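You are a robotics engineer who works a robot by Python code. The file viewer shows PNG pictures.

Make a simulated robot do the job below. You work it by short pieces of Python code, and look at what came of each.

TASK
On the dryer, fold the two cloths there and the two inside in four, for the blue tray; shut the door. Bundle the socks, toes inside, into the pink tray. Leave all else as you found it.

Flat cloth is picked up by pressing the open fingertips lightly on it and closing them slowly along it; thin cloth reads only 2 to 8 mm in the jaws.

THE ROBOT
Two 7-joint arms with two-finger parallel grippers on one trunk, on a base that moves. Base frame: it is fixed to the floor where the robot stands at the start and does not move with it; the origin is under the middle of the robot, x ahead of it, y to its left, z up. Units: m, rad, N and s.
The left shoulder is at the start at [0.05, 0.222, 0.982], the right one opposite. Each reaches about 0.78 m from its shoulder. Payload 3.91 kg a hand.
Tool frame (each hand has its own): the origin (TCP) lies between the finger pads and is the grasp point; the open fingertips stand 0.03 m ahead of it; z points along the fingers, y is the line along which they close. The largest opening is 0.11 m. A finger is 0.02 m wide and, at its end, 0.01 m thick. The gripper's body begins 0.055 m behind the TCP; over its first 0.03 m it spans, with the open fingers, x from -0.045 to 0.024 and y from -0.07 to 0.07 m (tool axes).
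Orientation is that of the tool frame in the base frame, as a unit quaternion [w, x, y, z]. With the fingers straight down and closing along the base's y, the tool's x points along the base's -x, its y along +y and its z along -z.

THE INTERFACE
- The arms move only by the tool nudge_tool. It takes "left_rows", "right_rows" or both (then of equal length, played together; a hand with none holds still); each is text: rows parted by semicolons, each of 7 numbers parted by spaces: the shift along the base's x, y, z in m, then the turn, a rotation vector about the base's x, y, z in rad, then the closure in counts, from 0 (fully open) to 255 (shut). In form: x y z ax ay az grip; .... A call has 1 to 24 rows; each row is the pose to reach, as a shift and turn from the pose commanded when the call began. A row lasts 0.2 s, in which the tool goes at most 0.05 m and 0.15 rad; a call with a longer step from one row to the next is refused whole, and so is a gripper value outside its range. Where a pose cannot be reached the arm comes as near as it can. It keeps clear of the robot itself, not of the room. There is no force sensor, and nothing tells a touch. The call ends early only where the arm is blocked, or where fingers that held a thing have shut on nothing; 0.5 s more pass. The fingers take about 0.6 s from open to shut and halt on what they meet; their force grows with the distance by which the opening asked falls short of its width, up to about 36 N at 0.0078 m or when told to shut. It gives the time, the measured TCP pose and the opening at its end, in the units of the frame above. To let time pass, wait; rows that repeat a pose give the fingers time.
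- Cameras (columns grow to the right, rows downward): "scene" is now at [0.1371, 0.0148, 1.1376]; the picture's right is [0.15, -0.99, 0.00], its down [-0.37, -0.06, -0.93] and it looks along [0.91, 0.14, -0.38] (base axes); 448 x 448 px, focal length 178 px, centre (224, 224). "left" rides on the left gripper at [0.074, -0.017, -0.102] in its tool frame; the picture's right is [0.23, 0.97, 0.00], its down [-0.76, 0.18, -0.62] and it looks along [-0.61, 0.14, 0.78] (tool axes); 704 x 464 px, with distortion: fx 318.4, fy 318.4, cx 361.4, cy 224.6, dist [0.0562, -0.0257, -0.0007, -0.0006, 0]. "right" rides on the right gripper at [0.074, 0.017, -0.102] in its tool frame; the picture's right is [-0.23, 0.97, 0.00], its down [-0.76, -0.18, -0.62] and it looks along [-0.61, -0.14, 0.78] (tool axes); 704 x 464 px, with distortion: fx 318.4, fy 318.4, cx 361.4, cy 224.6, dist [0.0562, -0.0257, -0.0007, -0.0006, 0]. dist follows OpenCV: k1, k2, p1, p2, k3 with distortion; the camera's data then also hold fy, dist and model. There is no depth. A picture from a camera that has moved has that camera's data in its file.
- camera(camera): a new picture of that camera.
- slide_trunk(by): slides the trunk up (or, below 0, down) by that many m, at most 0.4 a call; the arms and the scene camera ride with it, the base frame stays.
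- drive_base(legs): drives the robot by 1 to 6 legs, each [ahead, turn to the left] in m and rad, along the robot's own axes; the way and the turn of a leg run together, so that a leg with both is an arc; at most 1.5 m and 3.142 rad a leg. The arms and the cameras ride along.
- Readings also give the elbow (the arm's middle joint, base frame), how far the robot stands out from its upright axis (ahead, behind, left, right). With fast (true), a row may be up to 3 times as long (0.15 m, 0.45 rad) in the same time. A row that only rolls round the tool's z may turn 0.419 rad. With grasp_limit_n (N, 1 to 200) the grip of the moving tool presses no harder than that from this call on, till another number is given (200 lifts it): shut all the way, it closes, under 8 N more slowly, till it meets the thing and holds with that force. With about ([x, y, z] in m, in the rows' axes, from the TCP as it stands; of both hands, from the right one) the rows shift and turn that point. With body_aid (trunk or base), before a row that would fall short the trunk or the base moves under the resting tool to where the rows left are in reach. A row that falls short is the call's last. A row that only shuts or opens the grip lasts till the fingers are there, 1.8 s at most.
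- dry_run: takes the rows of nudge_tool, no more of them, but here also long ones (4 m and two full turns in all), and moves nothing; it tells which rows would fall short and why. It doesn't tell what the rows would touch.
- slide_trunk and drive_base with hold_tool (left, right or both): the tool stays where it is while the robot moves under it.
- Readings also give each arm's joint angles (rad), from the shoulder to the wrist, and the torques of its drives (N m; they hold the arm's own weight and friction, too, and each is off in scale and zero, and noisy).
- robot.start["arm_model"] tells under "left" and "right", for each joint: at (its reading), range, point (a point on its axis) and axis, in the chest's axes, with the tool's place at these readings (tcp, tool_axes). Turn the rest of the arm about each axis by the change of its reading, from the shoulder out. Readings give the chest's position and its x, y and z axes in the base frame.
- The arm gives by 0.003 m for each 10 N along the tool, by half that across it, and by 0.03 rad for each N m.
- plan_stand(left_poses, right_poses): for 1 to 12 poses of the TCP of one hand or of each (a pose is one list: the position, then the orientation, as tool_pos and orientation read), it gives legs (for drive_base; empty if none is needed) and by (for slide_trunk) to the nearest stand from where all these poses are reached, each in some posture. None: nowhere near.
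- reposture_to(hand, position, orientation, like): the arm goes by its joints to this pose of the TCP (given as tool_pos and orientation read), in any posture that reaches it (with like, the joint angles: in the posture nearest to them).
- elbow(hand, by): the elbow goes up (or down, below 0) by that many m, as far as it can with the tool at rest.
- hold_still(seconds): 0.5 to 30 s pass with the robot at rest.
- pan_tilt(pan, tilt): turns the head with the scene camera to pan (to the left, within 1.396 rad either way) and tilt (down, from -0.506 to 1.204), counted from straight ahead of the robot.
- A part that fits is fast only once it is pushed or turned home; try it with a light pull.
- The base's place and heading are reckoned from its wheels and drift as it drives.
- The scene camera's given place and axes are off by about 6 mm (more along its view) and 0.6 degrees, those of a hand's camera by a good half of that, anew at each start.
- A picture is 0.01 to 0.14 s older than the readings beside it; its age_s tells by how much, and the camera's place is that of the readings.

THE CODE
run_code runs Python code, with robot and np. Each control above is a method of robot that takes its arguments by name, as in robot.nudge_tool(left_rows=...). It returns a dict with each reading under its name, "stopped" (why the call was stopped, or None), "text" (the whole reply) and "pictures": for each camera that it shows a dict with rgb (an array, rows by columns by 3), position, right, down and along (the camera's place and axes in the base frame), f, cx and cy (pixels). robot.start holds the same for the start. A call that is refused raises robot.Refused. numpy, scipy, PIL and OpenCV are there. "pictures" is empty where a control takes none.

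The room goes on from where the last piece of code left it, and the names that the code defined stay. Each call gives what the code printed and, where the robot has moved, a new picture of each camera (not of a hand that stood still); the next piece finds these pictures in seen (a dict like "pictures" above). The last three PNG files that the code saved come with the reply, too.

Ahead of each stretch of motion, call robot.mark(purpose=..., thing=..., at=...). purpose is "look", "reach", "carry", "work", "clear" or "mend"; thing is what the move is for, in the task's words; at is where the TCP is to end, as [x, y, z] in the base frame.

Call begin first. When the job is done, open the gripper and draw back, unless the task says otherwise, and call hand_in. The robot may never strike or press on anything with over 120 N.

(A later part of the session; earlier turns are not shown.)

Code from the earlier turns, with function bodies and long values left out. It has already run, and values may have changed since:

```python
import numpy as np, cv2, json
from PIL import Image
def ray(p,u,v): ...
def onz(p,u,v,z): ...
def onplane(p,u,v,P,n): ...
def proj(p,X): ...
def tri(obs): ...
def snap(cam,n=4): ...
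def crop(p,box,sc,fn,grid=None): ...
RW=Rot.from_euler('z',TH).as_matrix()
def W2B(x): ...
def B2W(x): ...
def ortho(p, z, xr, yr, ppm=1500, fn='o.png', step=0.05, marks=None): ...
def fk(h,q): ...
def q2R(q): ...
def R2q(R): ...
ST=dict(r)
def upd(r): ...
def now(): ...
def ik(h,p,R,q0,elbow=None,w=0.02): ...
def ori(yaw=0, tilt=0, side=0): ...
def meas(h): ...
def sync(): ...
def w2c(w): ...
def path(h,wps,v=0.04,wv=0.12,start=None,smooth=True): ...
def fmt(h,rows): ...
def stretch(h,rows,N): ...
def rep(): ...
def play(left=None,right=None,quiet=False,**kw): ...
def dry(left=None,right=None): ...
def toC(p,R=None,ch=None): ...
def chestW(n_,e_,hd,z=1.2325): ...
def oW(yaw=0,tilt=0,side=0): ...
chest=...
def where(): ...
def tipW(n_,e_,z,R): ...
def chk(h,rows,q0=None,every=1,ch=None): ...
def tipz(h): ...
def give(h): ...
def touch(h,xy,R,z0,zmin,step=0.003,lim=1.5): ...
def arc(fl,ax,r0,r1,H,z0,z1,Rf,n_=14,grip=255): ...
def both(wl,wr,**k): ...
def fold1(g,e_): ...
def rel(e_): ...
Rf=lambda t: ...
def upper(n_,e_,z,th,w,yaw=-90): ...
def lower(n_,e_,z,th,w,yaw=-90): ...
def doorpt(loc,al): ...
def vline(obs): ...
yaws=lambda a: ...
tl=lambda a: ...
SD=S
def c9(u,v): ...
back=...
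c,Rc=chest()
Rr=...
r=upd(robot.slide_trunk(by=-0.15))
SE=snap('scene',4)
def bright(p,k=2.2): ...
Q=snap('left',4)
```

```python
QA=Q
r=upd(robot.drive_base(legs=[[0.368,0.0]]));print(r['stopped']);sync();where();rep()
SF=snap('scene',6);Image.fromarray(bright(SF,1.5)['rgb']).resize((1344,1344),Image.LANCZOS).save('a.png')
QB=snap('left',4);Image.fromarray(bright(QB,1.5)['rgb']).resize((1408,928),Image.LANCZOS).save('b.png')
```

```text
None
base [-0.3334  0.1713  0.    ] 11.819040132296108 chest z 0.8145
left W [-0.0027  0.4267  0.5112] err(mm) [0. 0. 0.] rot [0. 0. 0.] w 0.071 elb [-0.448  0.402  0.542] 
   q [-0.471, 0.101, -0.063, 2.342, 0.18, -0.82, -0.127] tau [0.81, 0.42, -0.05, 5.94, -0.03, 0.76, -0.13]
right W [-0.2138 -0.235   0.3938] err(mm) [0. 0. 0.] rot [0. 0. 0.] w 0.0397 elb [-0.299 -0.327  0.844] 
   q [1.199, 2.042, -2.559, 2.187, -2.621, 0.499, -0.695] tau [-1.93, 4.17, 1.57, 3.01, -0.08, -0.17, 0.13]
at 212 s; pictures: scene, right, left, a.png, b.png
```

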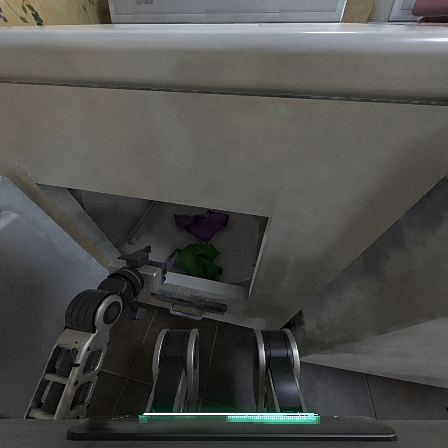

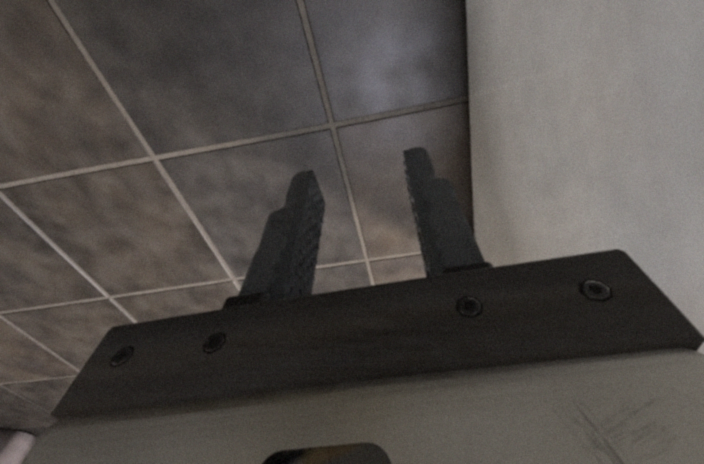

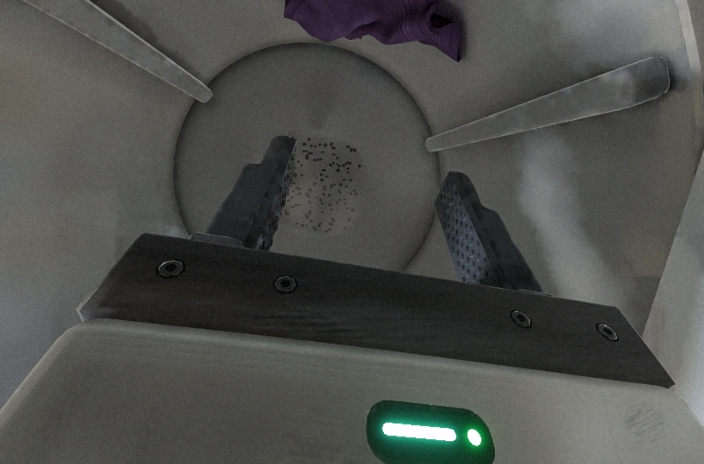

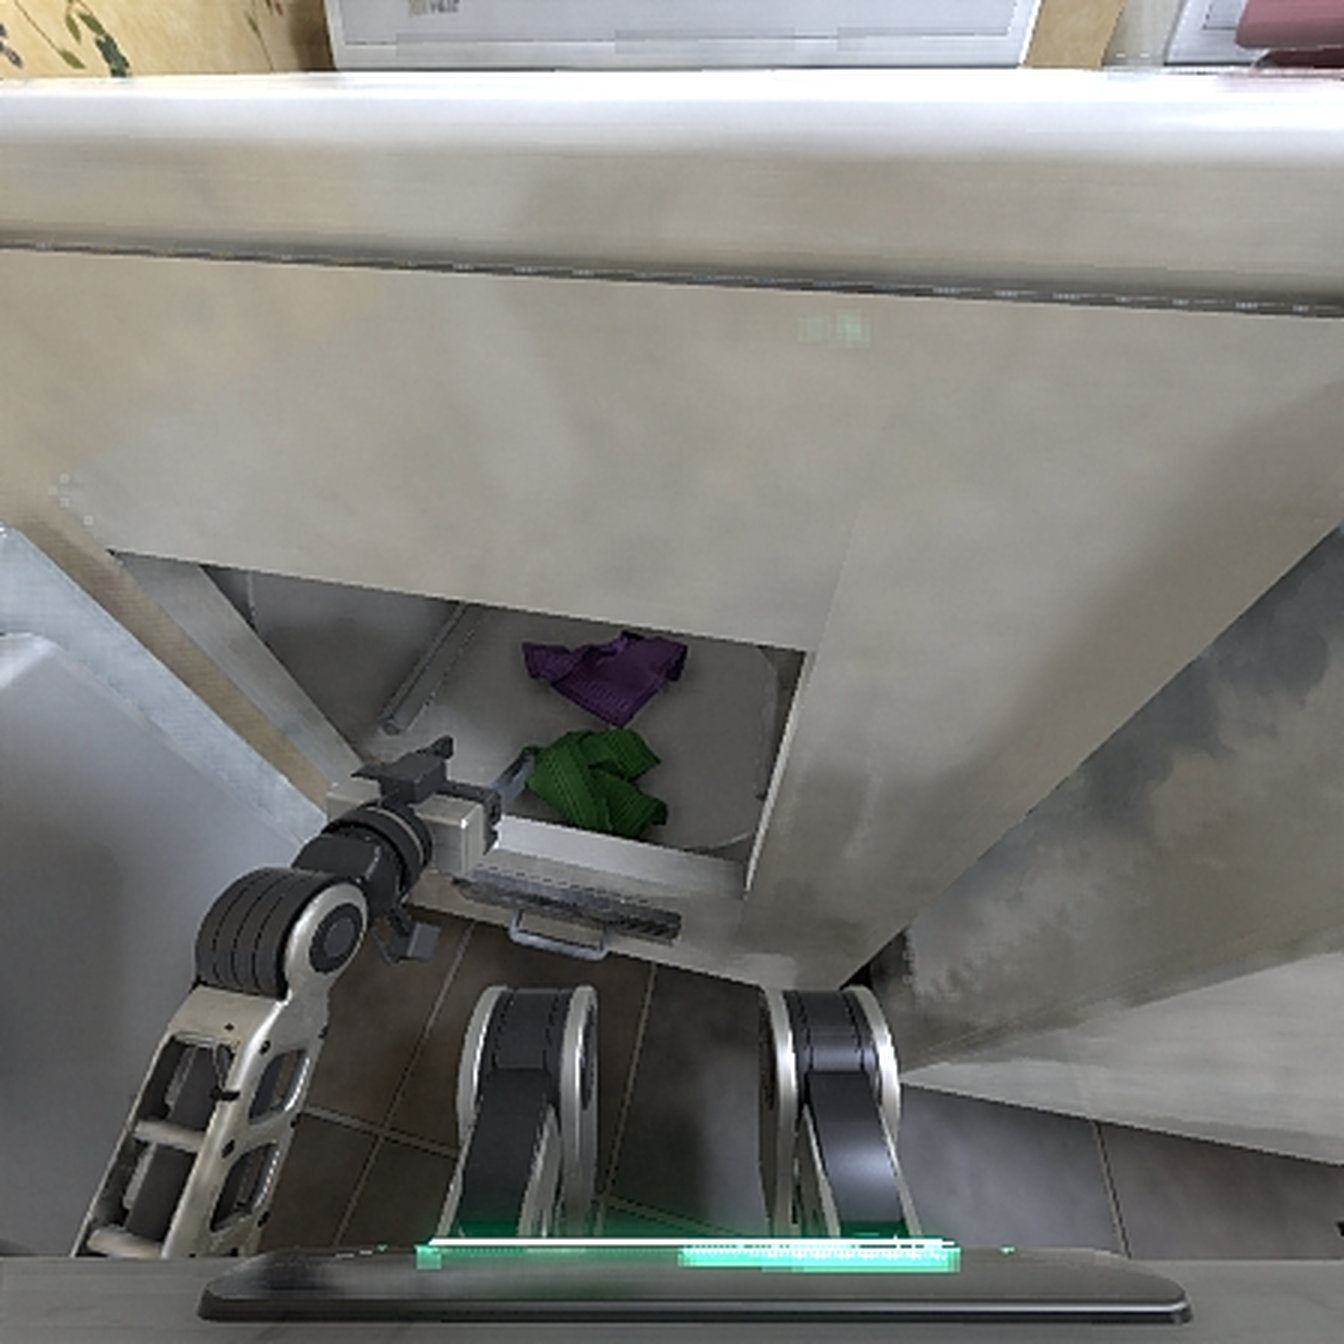

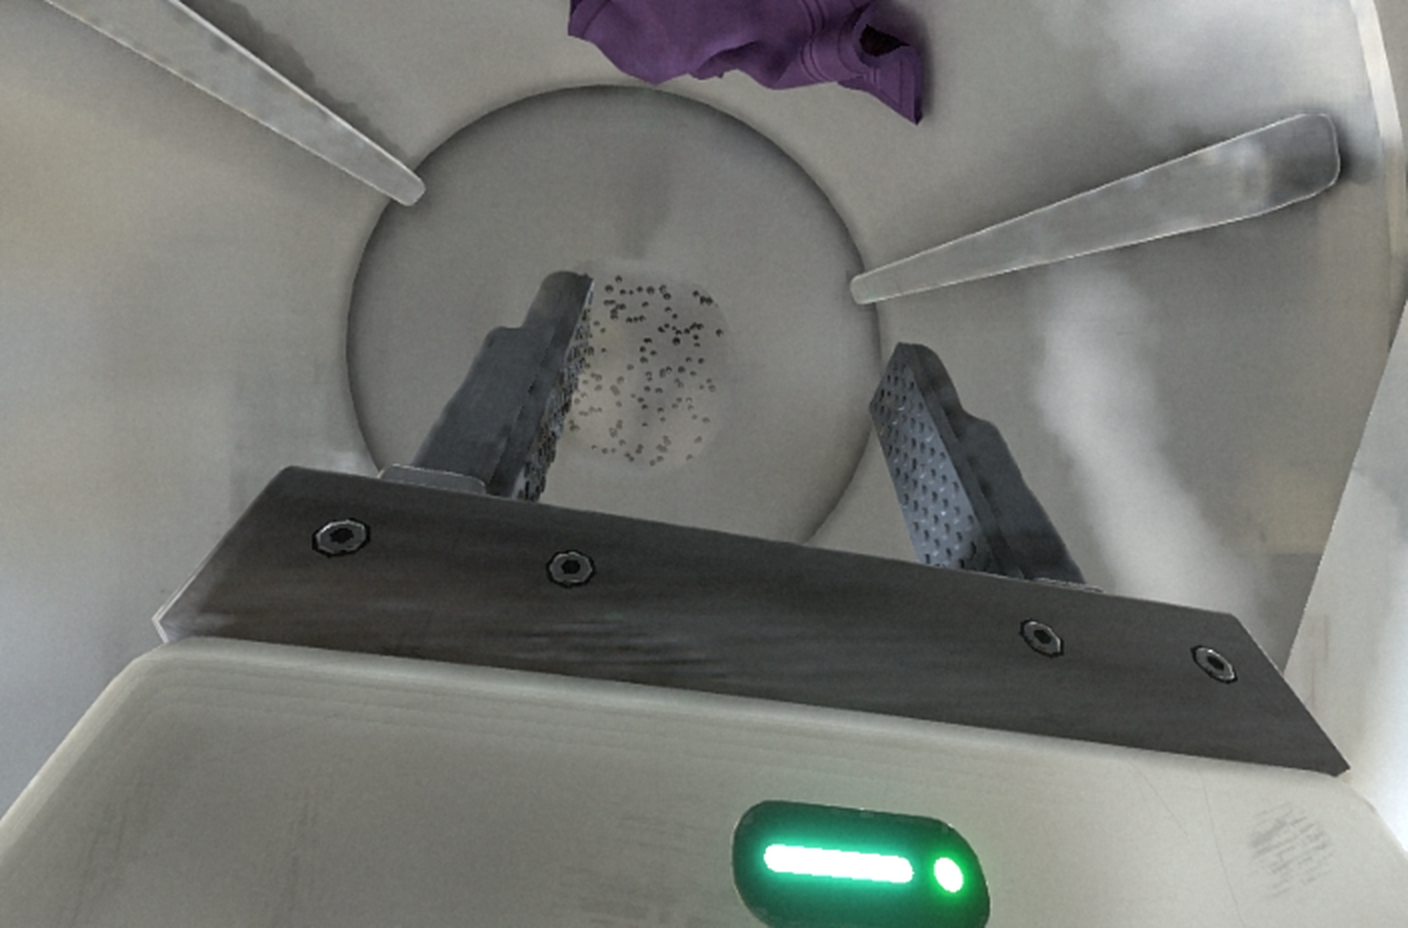

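```python
for nm,uv in dict(TL=(110,551),TR=(813,652),BR=(745,898)).items(): print(nm,B2W(onplane(SF,uv[0]/3,uv[1]/3,W2B([-0.003,0,0]),RW[:,0])))
print('floor',B2W(onz(SF,410/3,907/3,0)),B2W(onz(SF,900/3,1082/3,0)))
print('purple L corner',B2W(tri([(SF,524/3,643/3),(QB,918/2,124/2)])[0]),tri([(SF,524/3,643/3),(QB,918/2,124/2)])[1])
print('purple near',B2W(tri([(SF,620/3,725/3),(SE,170+598/14,155+500/14),(SD,170+600/14,170+475/14)])[0]))
print('green R corner',B2W(tri([(SF,662/3,762/3),(SE,170+730/14,155+592/14),(SD,170+738/14,170+568/14)])[0]))
Ri=oW(0,14,0)
rows=path('left',[(tipW(0.10,0.39,0.415,Ri),Ri,w2c(0.07),0.02)],wv=0.09)
chk('left',rows,every=2);r=dry(left=rows)
if 'every row' in r['text']:
    play(left=rows)
    QC=snap('left',6);Image.fromarray(bright(QC,1.5)['rgb']).resize((1408,928),Image.LANCZOS).save('b.png');crop(bright(SF,2),(165,200,240,290),13,'a.png')
```

```text
TL [-0.003   0.6182  0.7153]
TR [-0.003   0.1624  0.7192]
BR [-0.003   0.1592  0.3337]
floor [-0.017   0.6832 -0.    ] [-0.087  -0.1001  0.    ]
purple L corner [0.3241 0.5553 0.3164] [0.003785678533693695, 0.003785678533693804]
purple near [0.2416 0.3695 0.2563]
green R corner [0.1851 0.2936 0.2656]
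0 [0.008 0.423 0.504] [-0.39  0.07 -0.08  2.32  0.13 -0.97 -0.11] err 0.0000 0.000 elb [-0.42  0.4   0.53]
2 [0.029 0.414 0.489] [-0.22  0.02 -0.12  2.23  0.06 -1.23 -0.09] err 0.0000 0.000 elb [-0.37  0.39  0.52]
4 [0.05  0.406 0.474] [-0.05 -0.02 -0.16  2.1   0.01 -1.45 -0.06] err 0.0000 0.000 elb [-0.32  0.39  0.52]
6 [0.072 0.398 0.459] [ 0.11 -0.06 -0.18  1.92 -0.03 -1.61 -0.04] err 0.0000 0.000 elb [-0.27  0.39  0.52]
8 [0.093 0.39  0.444] [ 0.26 -0.1  -0.18  1.69 -0.05 -1.73 -0.03] err 0.0000 0.000 elb [-0.23  0.38  0.53]
every row is in reach
left W [0.0931 0.3899 0.4437] err(mm) [ 0.3 -0.1 -0.4] rot [-0.1  0.1  0. ] w 0.071 elb [-0.22   0.459  0.543] 
   q [0.346, 0.155, -0.436, 1.691, 0.236, -1.698, 0.258] tau [10.05, -1.6, 1.99, 4.67, -0.15, 0.03, -0.18]
right W [-0.2132 -0.235   0.3938] err(mm) [0.6 0.1 0. ] rot [0. 0. 0.] w 0.0397 elb [-0.299 -0.327  0.844] 
   q [1.203, 2.04, -2.562, 2.185, -2.623, 0.499, -0.693] tau [-2.21, 3.38, 1.8, 3.02, 0.0, -0.09, 0.12]
at 215 s; pictures: scene, left, b.png, a.png
```

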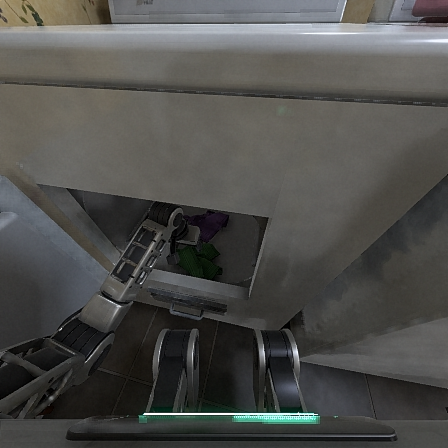

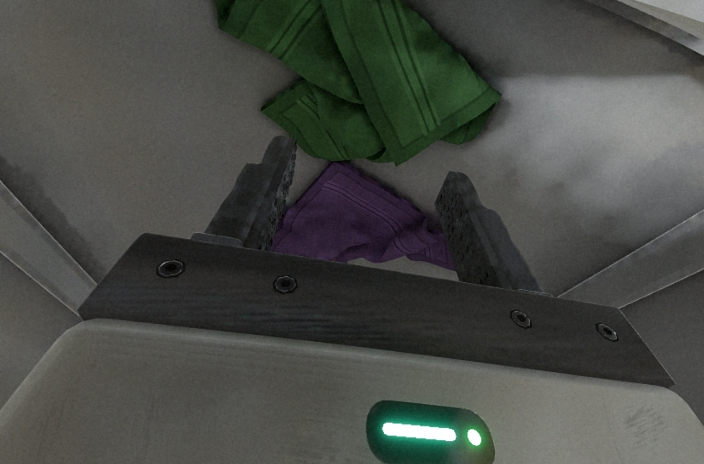

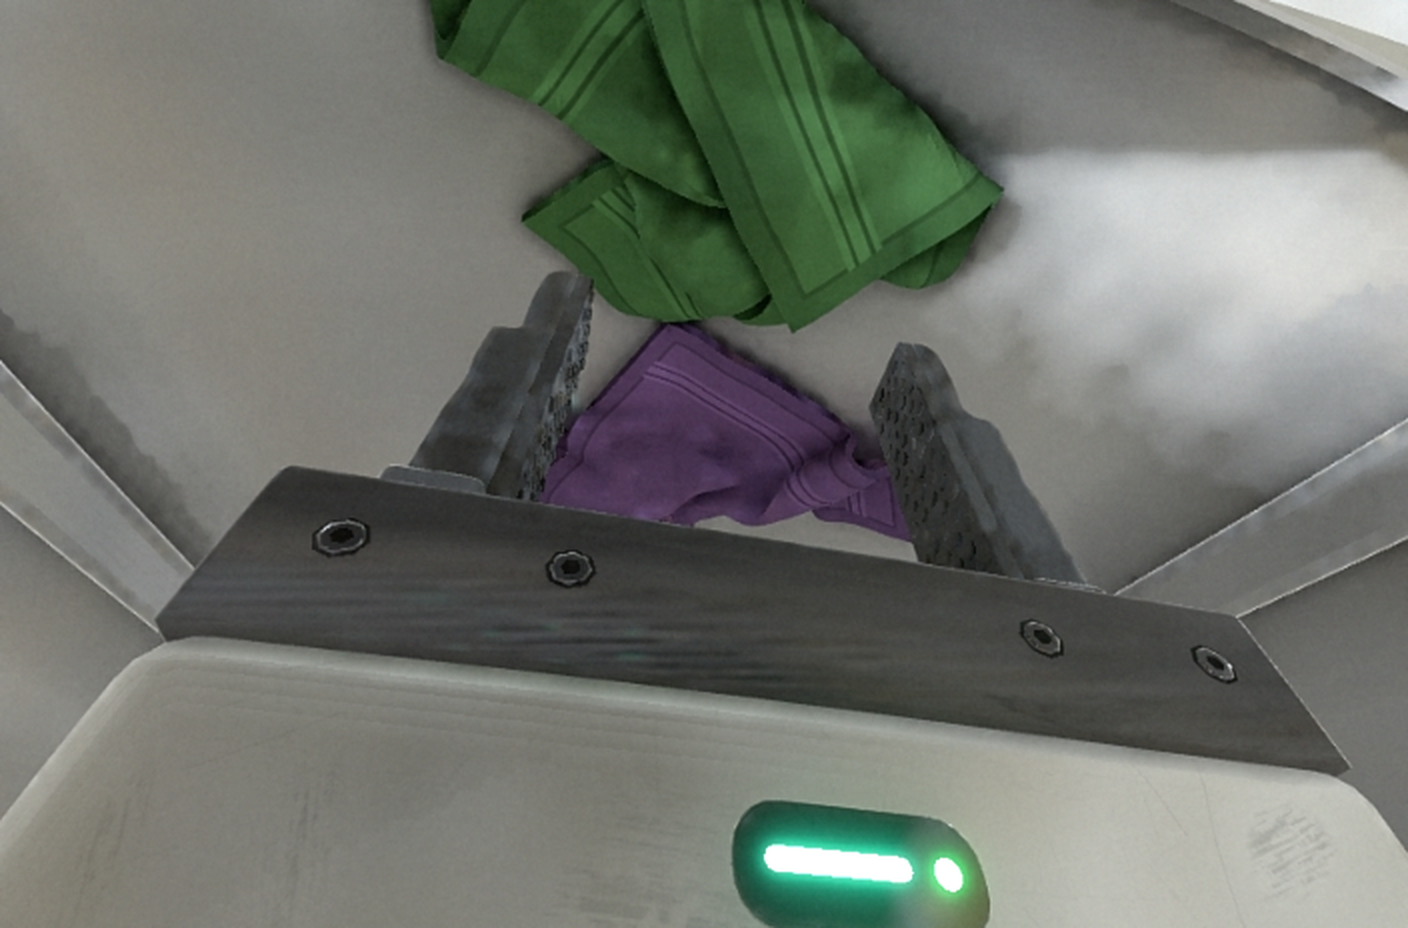

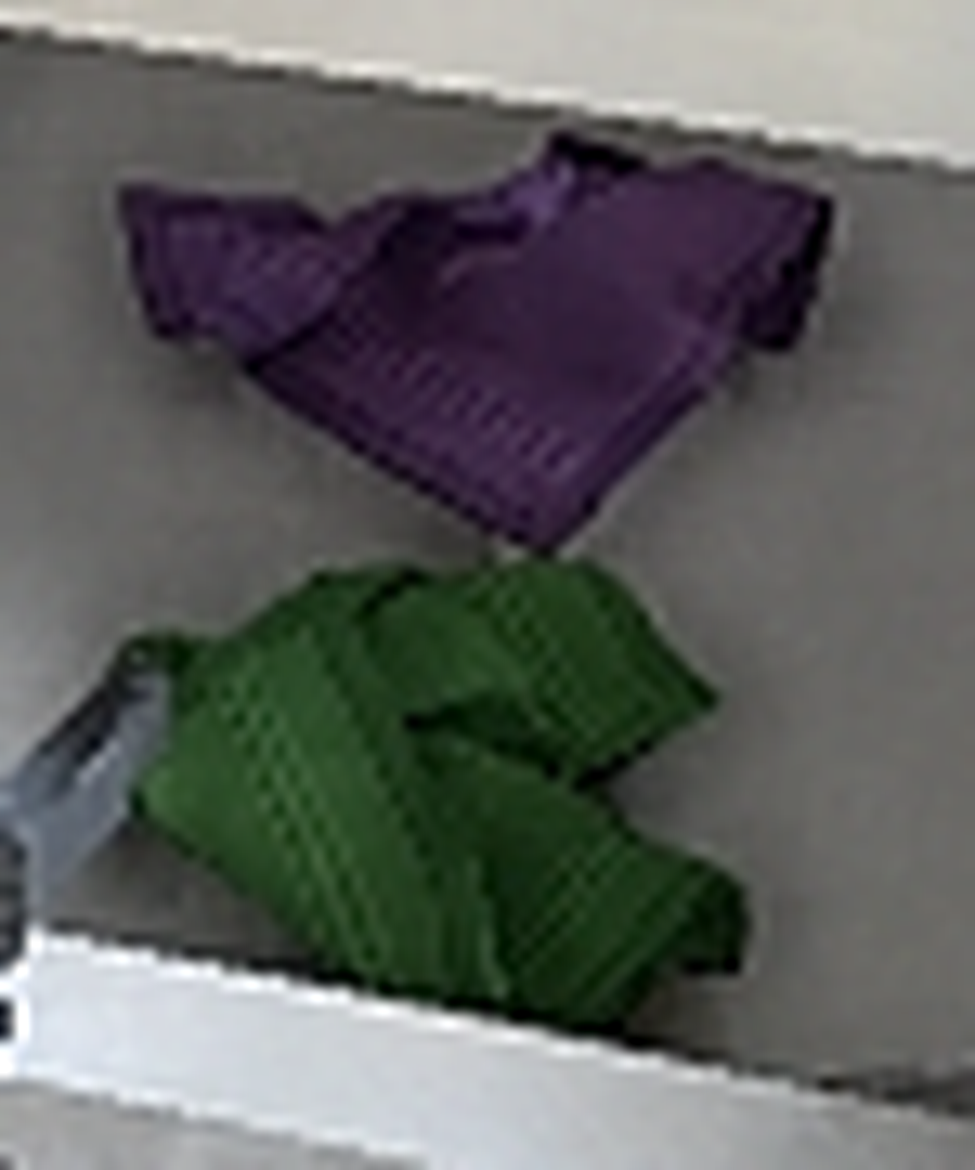

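```python
def c13(u,v): return (165+u/13,200+v/13)
for nm,o in dict(gTop=[(QC,795/2,333/2),(SF,*c13(318,575)),(SE,170+410/14,155+472/14),(SD,170+440/14,170+463/14)],gR=[(QC,522/2,218/2),(SF,*c13(718,697)),(SE,170+730/14,155+592/14)],gL=[(QC,1003/2,190/2),(SF,*c13(132,805)),(SD,170+255/14,170+590/14)],
   gEdge=[(QC,725/2,207/2),(SF,*c13(405,722))],gNR=[(QC,437/2,57/2),(SF,*c13(705,855))],pN=[(QC,668/2,322/2),(SF,*c13(545,555)),(SE,170+598/14,155+500/14)]).items():
    X,er=tri(o);print(nm,B2W(X),np.round(er,4),'| 2 views',B2W(tri(o[:2])[0]))
ortho(bright(QC,1.8),0.295,(0.0,0.4),(0.22,0.58),2500,'a.png',0.05)
```

```text
gTop [0.1839 0.4289 0.3034] [0.0067 0.0022 0.0028 0.0045] | 2 views [0.1881 0.4347 0.2961]
gR [0.1972 0.2994 0.2507] [0.0022 0.0017 0.0031] | 2 views [0.1994 0.3    0.2449]
gL [0.0903 0.4691 0.3106] [0.0126 0.0153 0.0049] | 2 views [-0.0351  0.3433  0.5775]
gEdge [0.1527 0.3939 0.2701] [0.0002 0.0002] | 2 views [0.1527 0.3939 0.2701]
gNR [0.1153 0.2846 0.2885] [0.0017 0.0017] | 2 views [0.1153 0.2846 0.2885]
pN [0.2479 0.3744 0.2447] [0.0061 0.0037 0.0077] | 2 views [0.2548 0.3791 0.2318]
at 215 s; pictures: a.png
```

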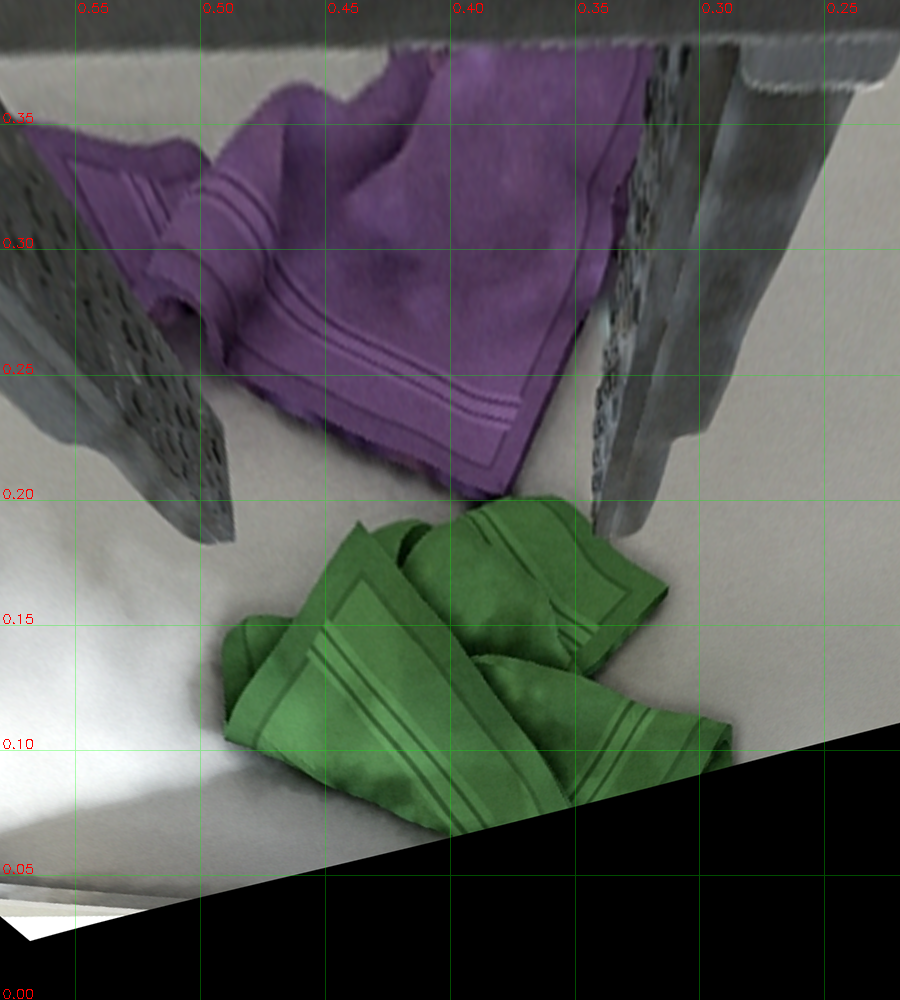

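```python
def drumz(e_): return 0.535-np.sqrt(0.29**2-(e_-0.383)**2)
Rg=oW(0,27,-12)
g=np.array([0.197,0.325])
rows=path('left',[(tipW(g[0]-0.025,g[1]+0.01,0.33,Rg),Rg,w2c(0.06),0.02),(tipW(*g,0.25,Rg),Rg,w2c(0.06),0.02)])
chk('left',rows,every=2);r=dry(left=rows)
Rg2=oW(0,38,0)
rows2=path('left',[(tipW(0.2,0.38,0.33,Rg2),Rg2,w2c(0.06),0.02),(tipW(0.28,0.38,0.248,Rg2),Rg2,w2c(0.06),0.02)]);r=dry(left=rows2)
```

```text
0 [0.102 0.383 0.432] [ 0.34  0.14 -0.44  1.65  0.24 -1.62  0.25] err 0.0000 0.000 elb [-0.22  0.46  0.54]
2 [0.121 0.369 0.406] [ 0.33  0.12 -0.44  1.54  0.26 -1.44  0.21] err 0.0000 0.000 elb [-0.22  0.45  0.54]
4 [0.14  0.355 0.381] [ 0.34  0.09 -0.44  1.41  0.29 -1.26  0.16] err 0.0000 0.000 elb [-0.22  0.44  0.54]
6 [0.159 0.341 0.356] [ 0.36  0.05 -0.43  1.26  0.33 -1.07  0.1 ] err 0.0000 0.000 elb [-0.21  0.43  0.54]
8 [0.169 0.337 0.324] [ 0.41  0.01 -0.44  1.07  0.34 -0.94  0.06] err 0.0000 0.000 elb [-0.19  0.42  0.55]
10 [0.179 0.333 0.292] [ 0.48 -0.04 -0.44  0.82  0.37 -0.79 -0.  ] err 0.0000 0.000 elb [-0.17  0.41  0.56]
11 [0.184 0.331 0.276] [ 0.54 -0.07 -0.44  0.66  0.4  -0.7  -0.05] err 0.0000 0.000 elb [-0.16  0.4   0.57]
every row is in reach
left hand would fall short: row 12, 13 (row 12: the arm is stretched; short by 0.009 m and 0.0 rad; the last pose is in reach with the trunk moved by -0.05 m; with body_aid the robot looks for a place from which the rows are in reach)
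at 215 s; pictures: scene
```

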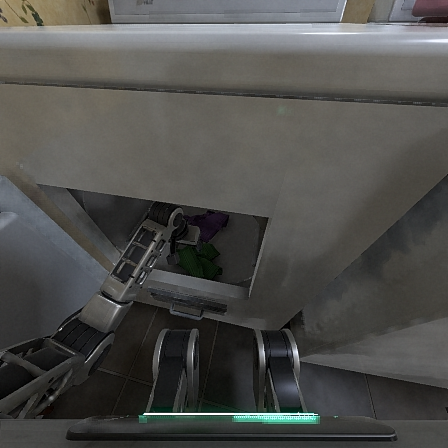

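```python
print('sill',B2W(onz(SF,620/3,836/3,0.345)),B2W(onz(SF,620/3,873/3,0.345)))
Rg=oW(0,24,-12)
play(left=path('left',[(tipW(g[0]-0.02,g[1]+0.012,0.325,Rg),Rg,w2c(0.06),0.02)]))
QD=snap('left',6);Image.fromarray(bright(QD,1.5)['rgb']).resize((1408,928),Image.LANCZOS).save('b.png')
```

```text
sill [0.0317 0.3078 0.345 ] [-0.009   0.2964  0.345 ]
left W [0.1647 0.3425 0.3516] err(mm) [-0.3 -0.7 -0.2] rot [ 0.1  0.2 -0.1] w 0.061 elb [-0.187  0.456  0.558] 
   q [0.469, 0.131, -0.609, 1.173, 0.468, -1.058, 0.208] tau [10.39, -2.28, 1.82, 5.53, -0.13, 0.27, -0.07]
right W [-0.2132 -0.235   0.3938] err(mm) [0.6 0.1 0. ] rot [0. 0. 0.] w 0.0397 elb [-0.299 -0.327  0.844] 
   q [1.201, 2.04, -2.56, 2.185, -2.623, 0.499, -0.693] tau [-2.25, 3.91, 1.6, 2.97, -0.01, -0.07, 0.14]
at 217 s; pictures: scene, left, b.png
```

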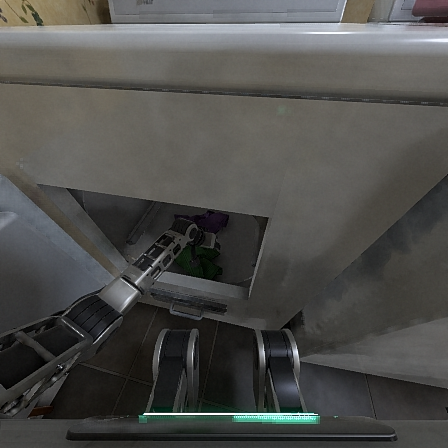

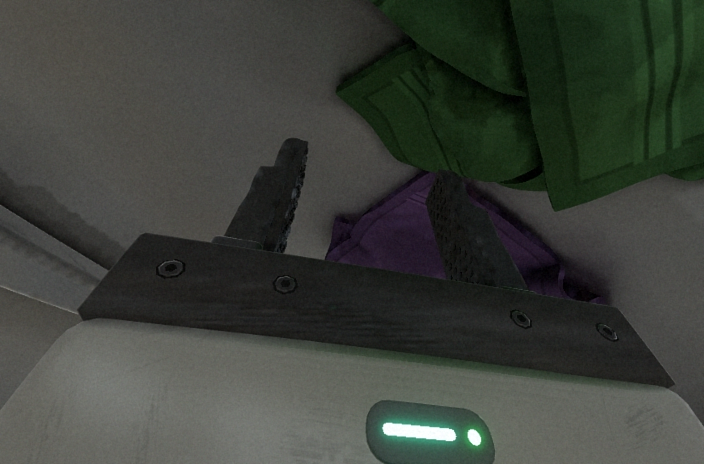

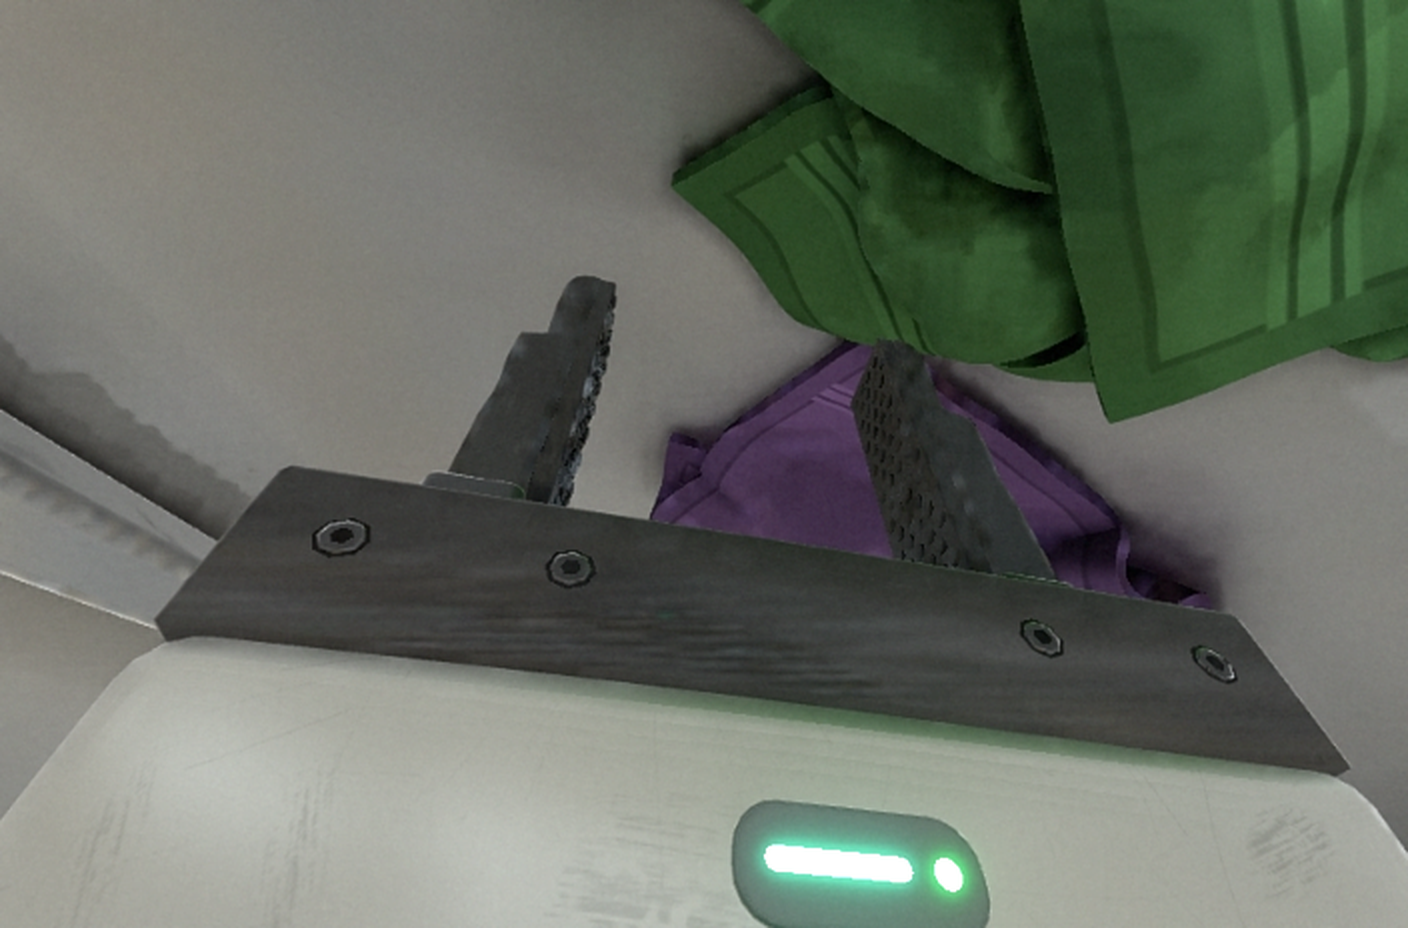

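```python
for nm,o in dict(gR=[(QC,522/2,218/2),(QD,672/2,185/2)],gRin=[(QC,562/2,226/2),(QD,727/2,194/2)],gStripe=[(QC,595/2,203/2),(QD,790/2,158/2)],gTop=[(QC,795/2,333/2),(QD,1113/2,422/2)],gEdge=[(QC,725/2,207/2),(QD,1056/2,192/2)],gFar=[(QC,622/2,311/2),(QD,803/2,324/2)],pStripe=[(QC,645/2,372/2),(QD,810/2,398/2)]).items():
    X,er=tri(o);print(nm,B2W(X),np.round(er,4),drumz(B2W(X)[1]).round(3))
ortho(bright(QD,1.8),0.27,(0.08,0.33),(0.24,0.48),3500,'a.png',0.025)
```

```text
gR [0.1809 0.3067 0.2715] [0.0003 0.0003] 0.255
gRin [0.1956 0.3196 0.2505] [0.001 0.001] 0.252
gStripe [0.1852 0.3344 0.2402] [0.0002 0.0002] 0.249
gTop [0.1856 0.4362 0.302 ] [0. 0.] 0.25
gEdge [0.1391 0.3922 0.2906] [0.0008 0.0008] 0.245
gFar [0.2311 0.355  0.2609] [0. 0.] 0.246
pStripe [0.2851 0.3711 0.2511] [0.0018 0.0018] 0.245
at 217 s; pictures: a.png
```

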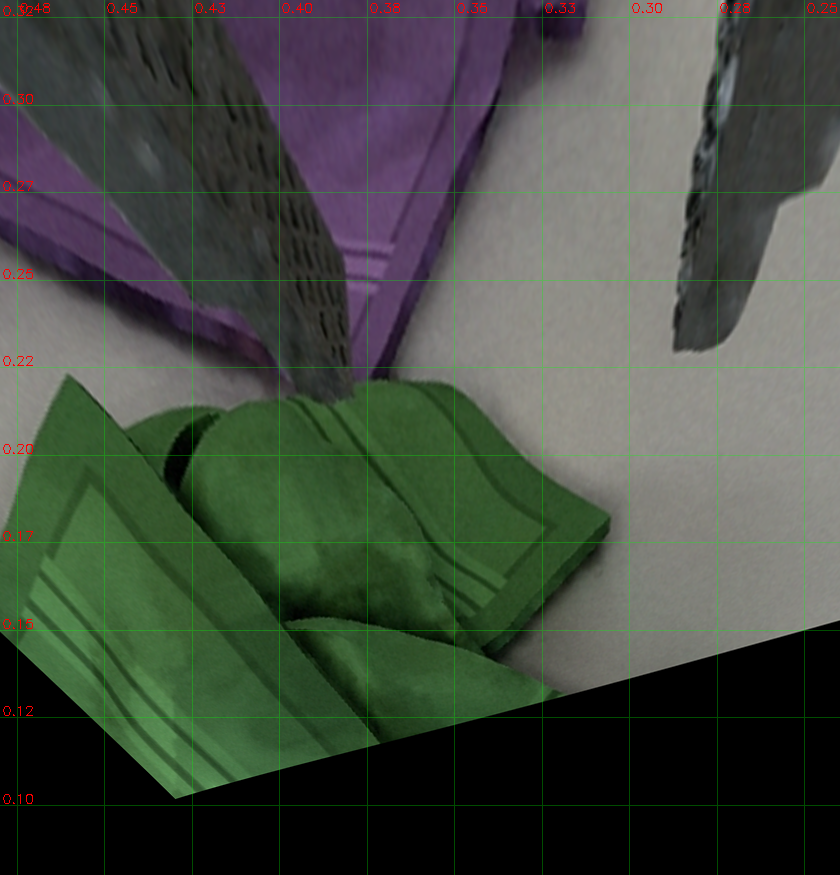

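```python
g=np.array([0.186,0.329]);Rg=oW(0,20,-11)
r=dry(left=path('left',[(tipW(*g,0.242,Rg),Rg,w2c(0.06),0.02)]))
zc=touch('left',g,Rg,0.268,0.238,step=0.006,lim=1.6);rep()
Q=snap('left',4);Image.fromarray(bright(Q,1.6)['rgb']).resize((1408,928),Image.LANCZOS).save('b.png')
```

```text
every row is in reach
cmd 0.2680 tip 0.2707 give 2.6 [9.47, -2.08, 1.14, 3.48, -0.03, 0.04, -0.04] [-0.  -0.5 -0.1]
left W [0.1769 0.3346 0.2983] err(mm) [ 1.  -0.2  2.6] rot [-0.  -0.5 -0.1] w 0.0608 elb [-0.149  0.434  0.578] 
   q [0.606, 0.042, -0.737, 0.777, 0.559, -0.873, 0.178] tau [9.47, -2.08, 1.14, 3.48, -0.03, 0.04, -0.04]
right W [-0.2132 -0.235   0.3938] err(mm) [0.6 0.1 0. ] rot [-0.1 -0.1 -0. ] w 0.0397 elb [-0.299 -0.327  0.844] 
   q [1.201, 2.042, -2.56, 2.185, -2.623, 0.499, -0.695] tau [-1.88, 3.32, 1.58, 2.75, -0.04, -0.11, 0.15]
at 218 s; pictures: scene, left, b.png
```

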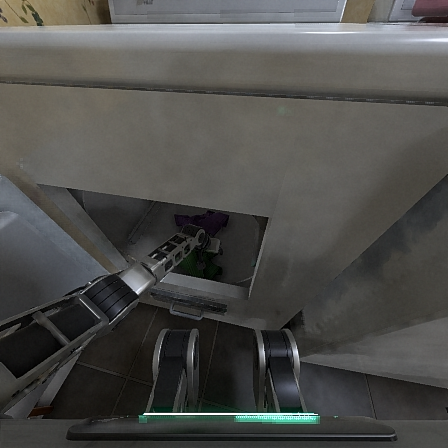

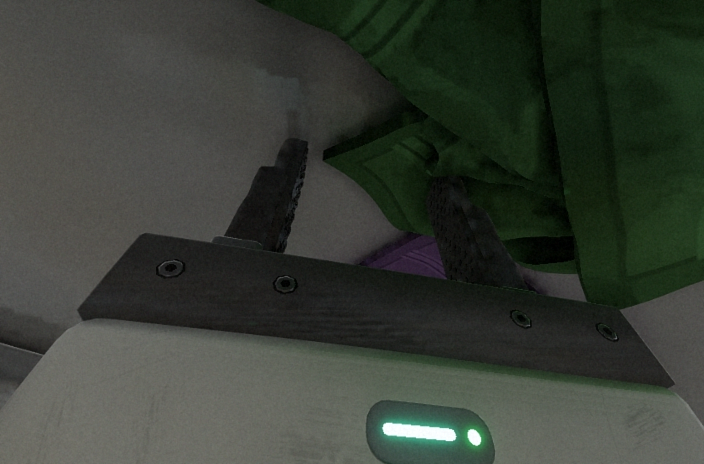

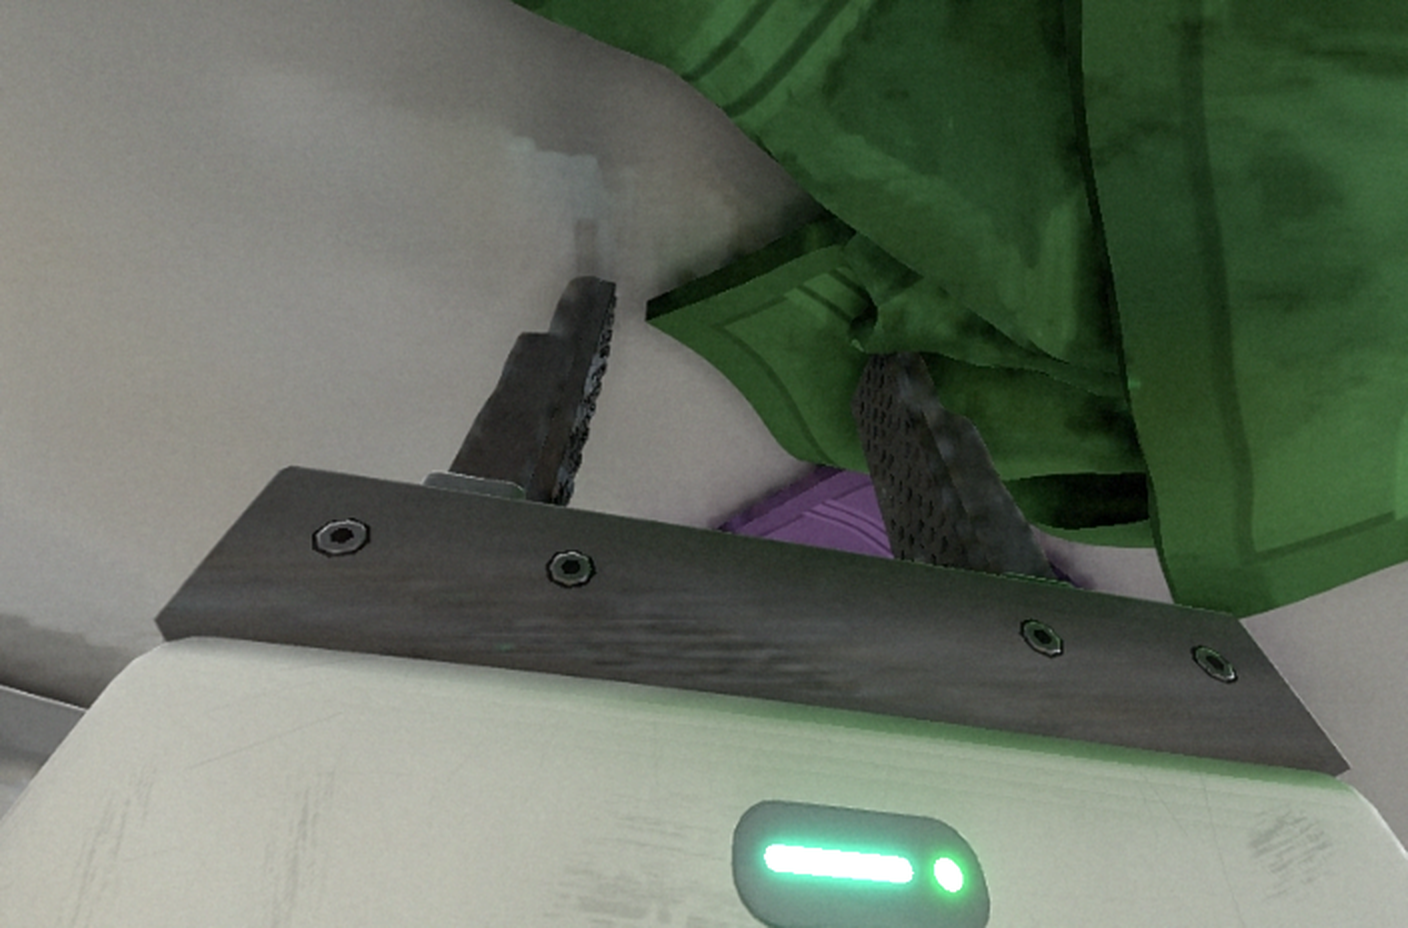

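```python
play(left=path('left',[(tipW(*g,0.266,Rg),Rg,255,0.04,10),(None,None,255,0.04,2)]))
if ST['left_width']>0.002:
    robot.mark(purpose="carry",thing="green cloth to the dryer top",at=W2B([0.1,0.5,1.0]).tolist())
    Ru=oW(0,30,-4)
    play(left=path('left',[(tipW(g[0],g[1]+0.005,0.30,Rg),Rg,255,0.015),(tipW(0.17,0.37,0.44,Ru),Ru,255,0.025)]))
    Q=snap('left',4);Image.fromarray(bright(Q,1.6)['rgb']).save('b.png');S=snap('scene',4);crop(bright(S,1.8),(110,170,290,330),7,'a.png')
```

```text
left W [0.1772 0.3347 0.2959] err(mm) [1.3 0.  2.2] rot [-0.2 -0.   0. ] w 0.0 elb [-0.148  0.433  0.579] 
   q [0.609, 0.035, -0.731, 0.757, 0.569, -0.866, 0.166] tau [8.97, -2.6, 0.35, 3.59, 0.16, -0.07, -0.07]
right W [-0.2132 -0.235   0.3938] err(mm) [0.6 0.1 0. ] rot [-0.1 -0.1 -0. ] w 0.0397 elb [-0.299 -0.327  0.844] 
   q [1.199, 2.042, -2.559, 2.187, -2.621, 0.499, -0.695] tau [-2.25, 3.77, 1.69, 3.04, 0.01, -0.06, 0.12]
at 222 s; pictures: scene, left
```

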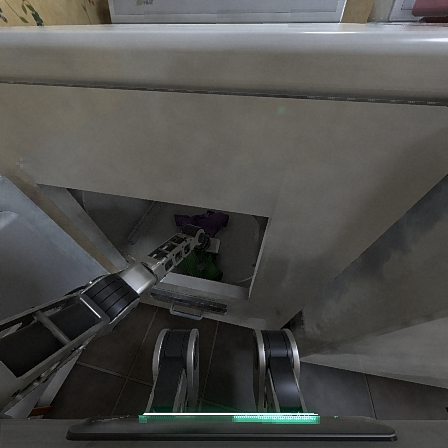

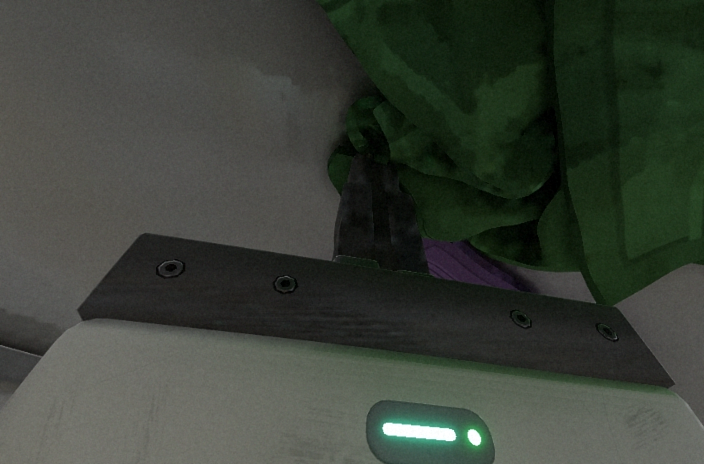

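```python
Q=snap('left',8);crop(bright(Q,3),(250,30,600,300),3.6,'a.png')
```

```text
at 222 s; pictures: a.png
```

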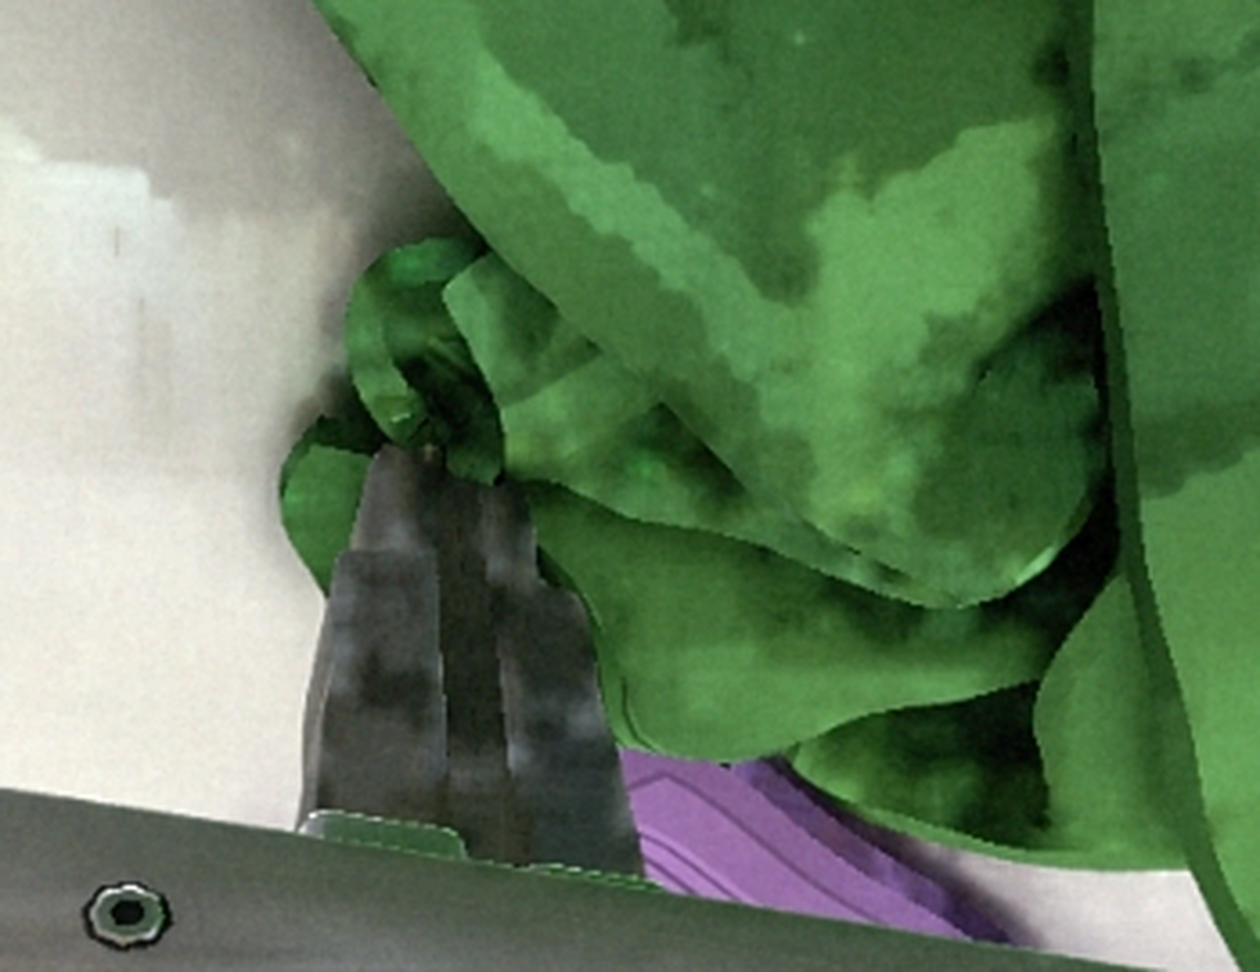

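```python
robot.mark(purpose="mend",thing="green cloth, pinch the corner anew",at=tipW(0.186,0.318,0.27,Rg).tolist())
Rg=oW(0,16,-5)
play(left=path('left',[(tipW(g[0],g[1],0.285,oW(0,19,-9)),oW(0,19,-9),255,0.012),(tipW(0.183,0.322,0.30,Rg),Rg,w2c(0.07),0.01,3)]))
Q=snap('left',8);crop(bright(Q,2.5),(200,0,650,300),3,'a.png');ortho(bright(Q,2.5),0.268,(0.1,0.3),(0.24,0.44),4000,'b.png',0.025)
```

```text
left W [0.1744 0.3251 0.3287] err(mm) [-0.3  0.5 -0. ] rot [-0.2  0.2 -0.2] w 0.0697 elb [-0.141  0.435  0.584] 
   q [0.642, 0.042, -0.808, 0.897, 0.469, -1.082, 0.363] tau [12.65, -3.13, 1.9, 5.02, -0.09, 0.06, -0.12]
right W [-0.2132 -0.235   0.3939] err(mm) [0.6 0.1 0.1] rot [0. 0. 0.] w 0.0397 elb [-0.299 -0.327  0.844] 
   q [1.196, 2.044, -2.555, 2.189, -2.621, 0.499, -0.696] tau [-1.95, 3.58, 1.54, 2.97, -0.02, -0.1, 0.14]
at 223 s; pictures: scene, left, a.png, b.png
```

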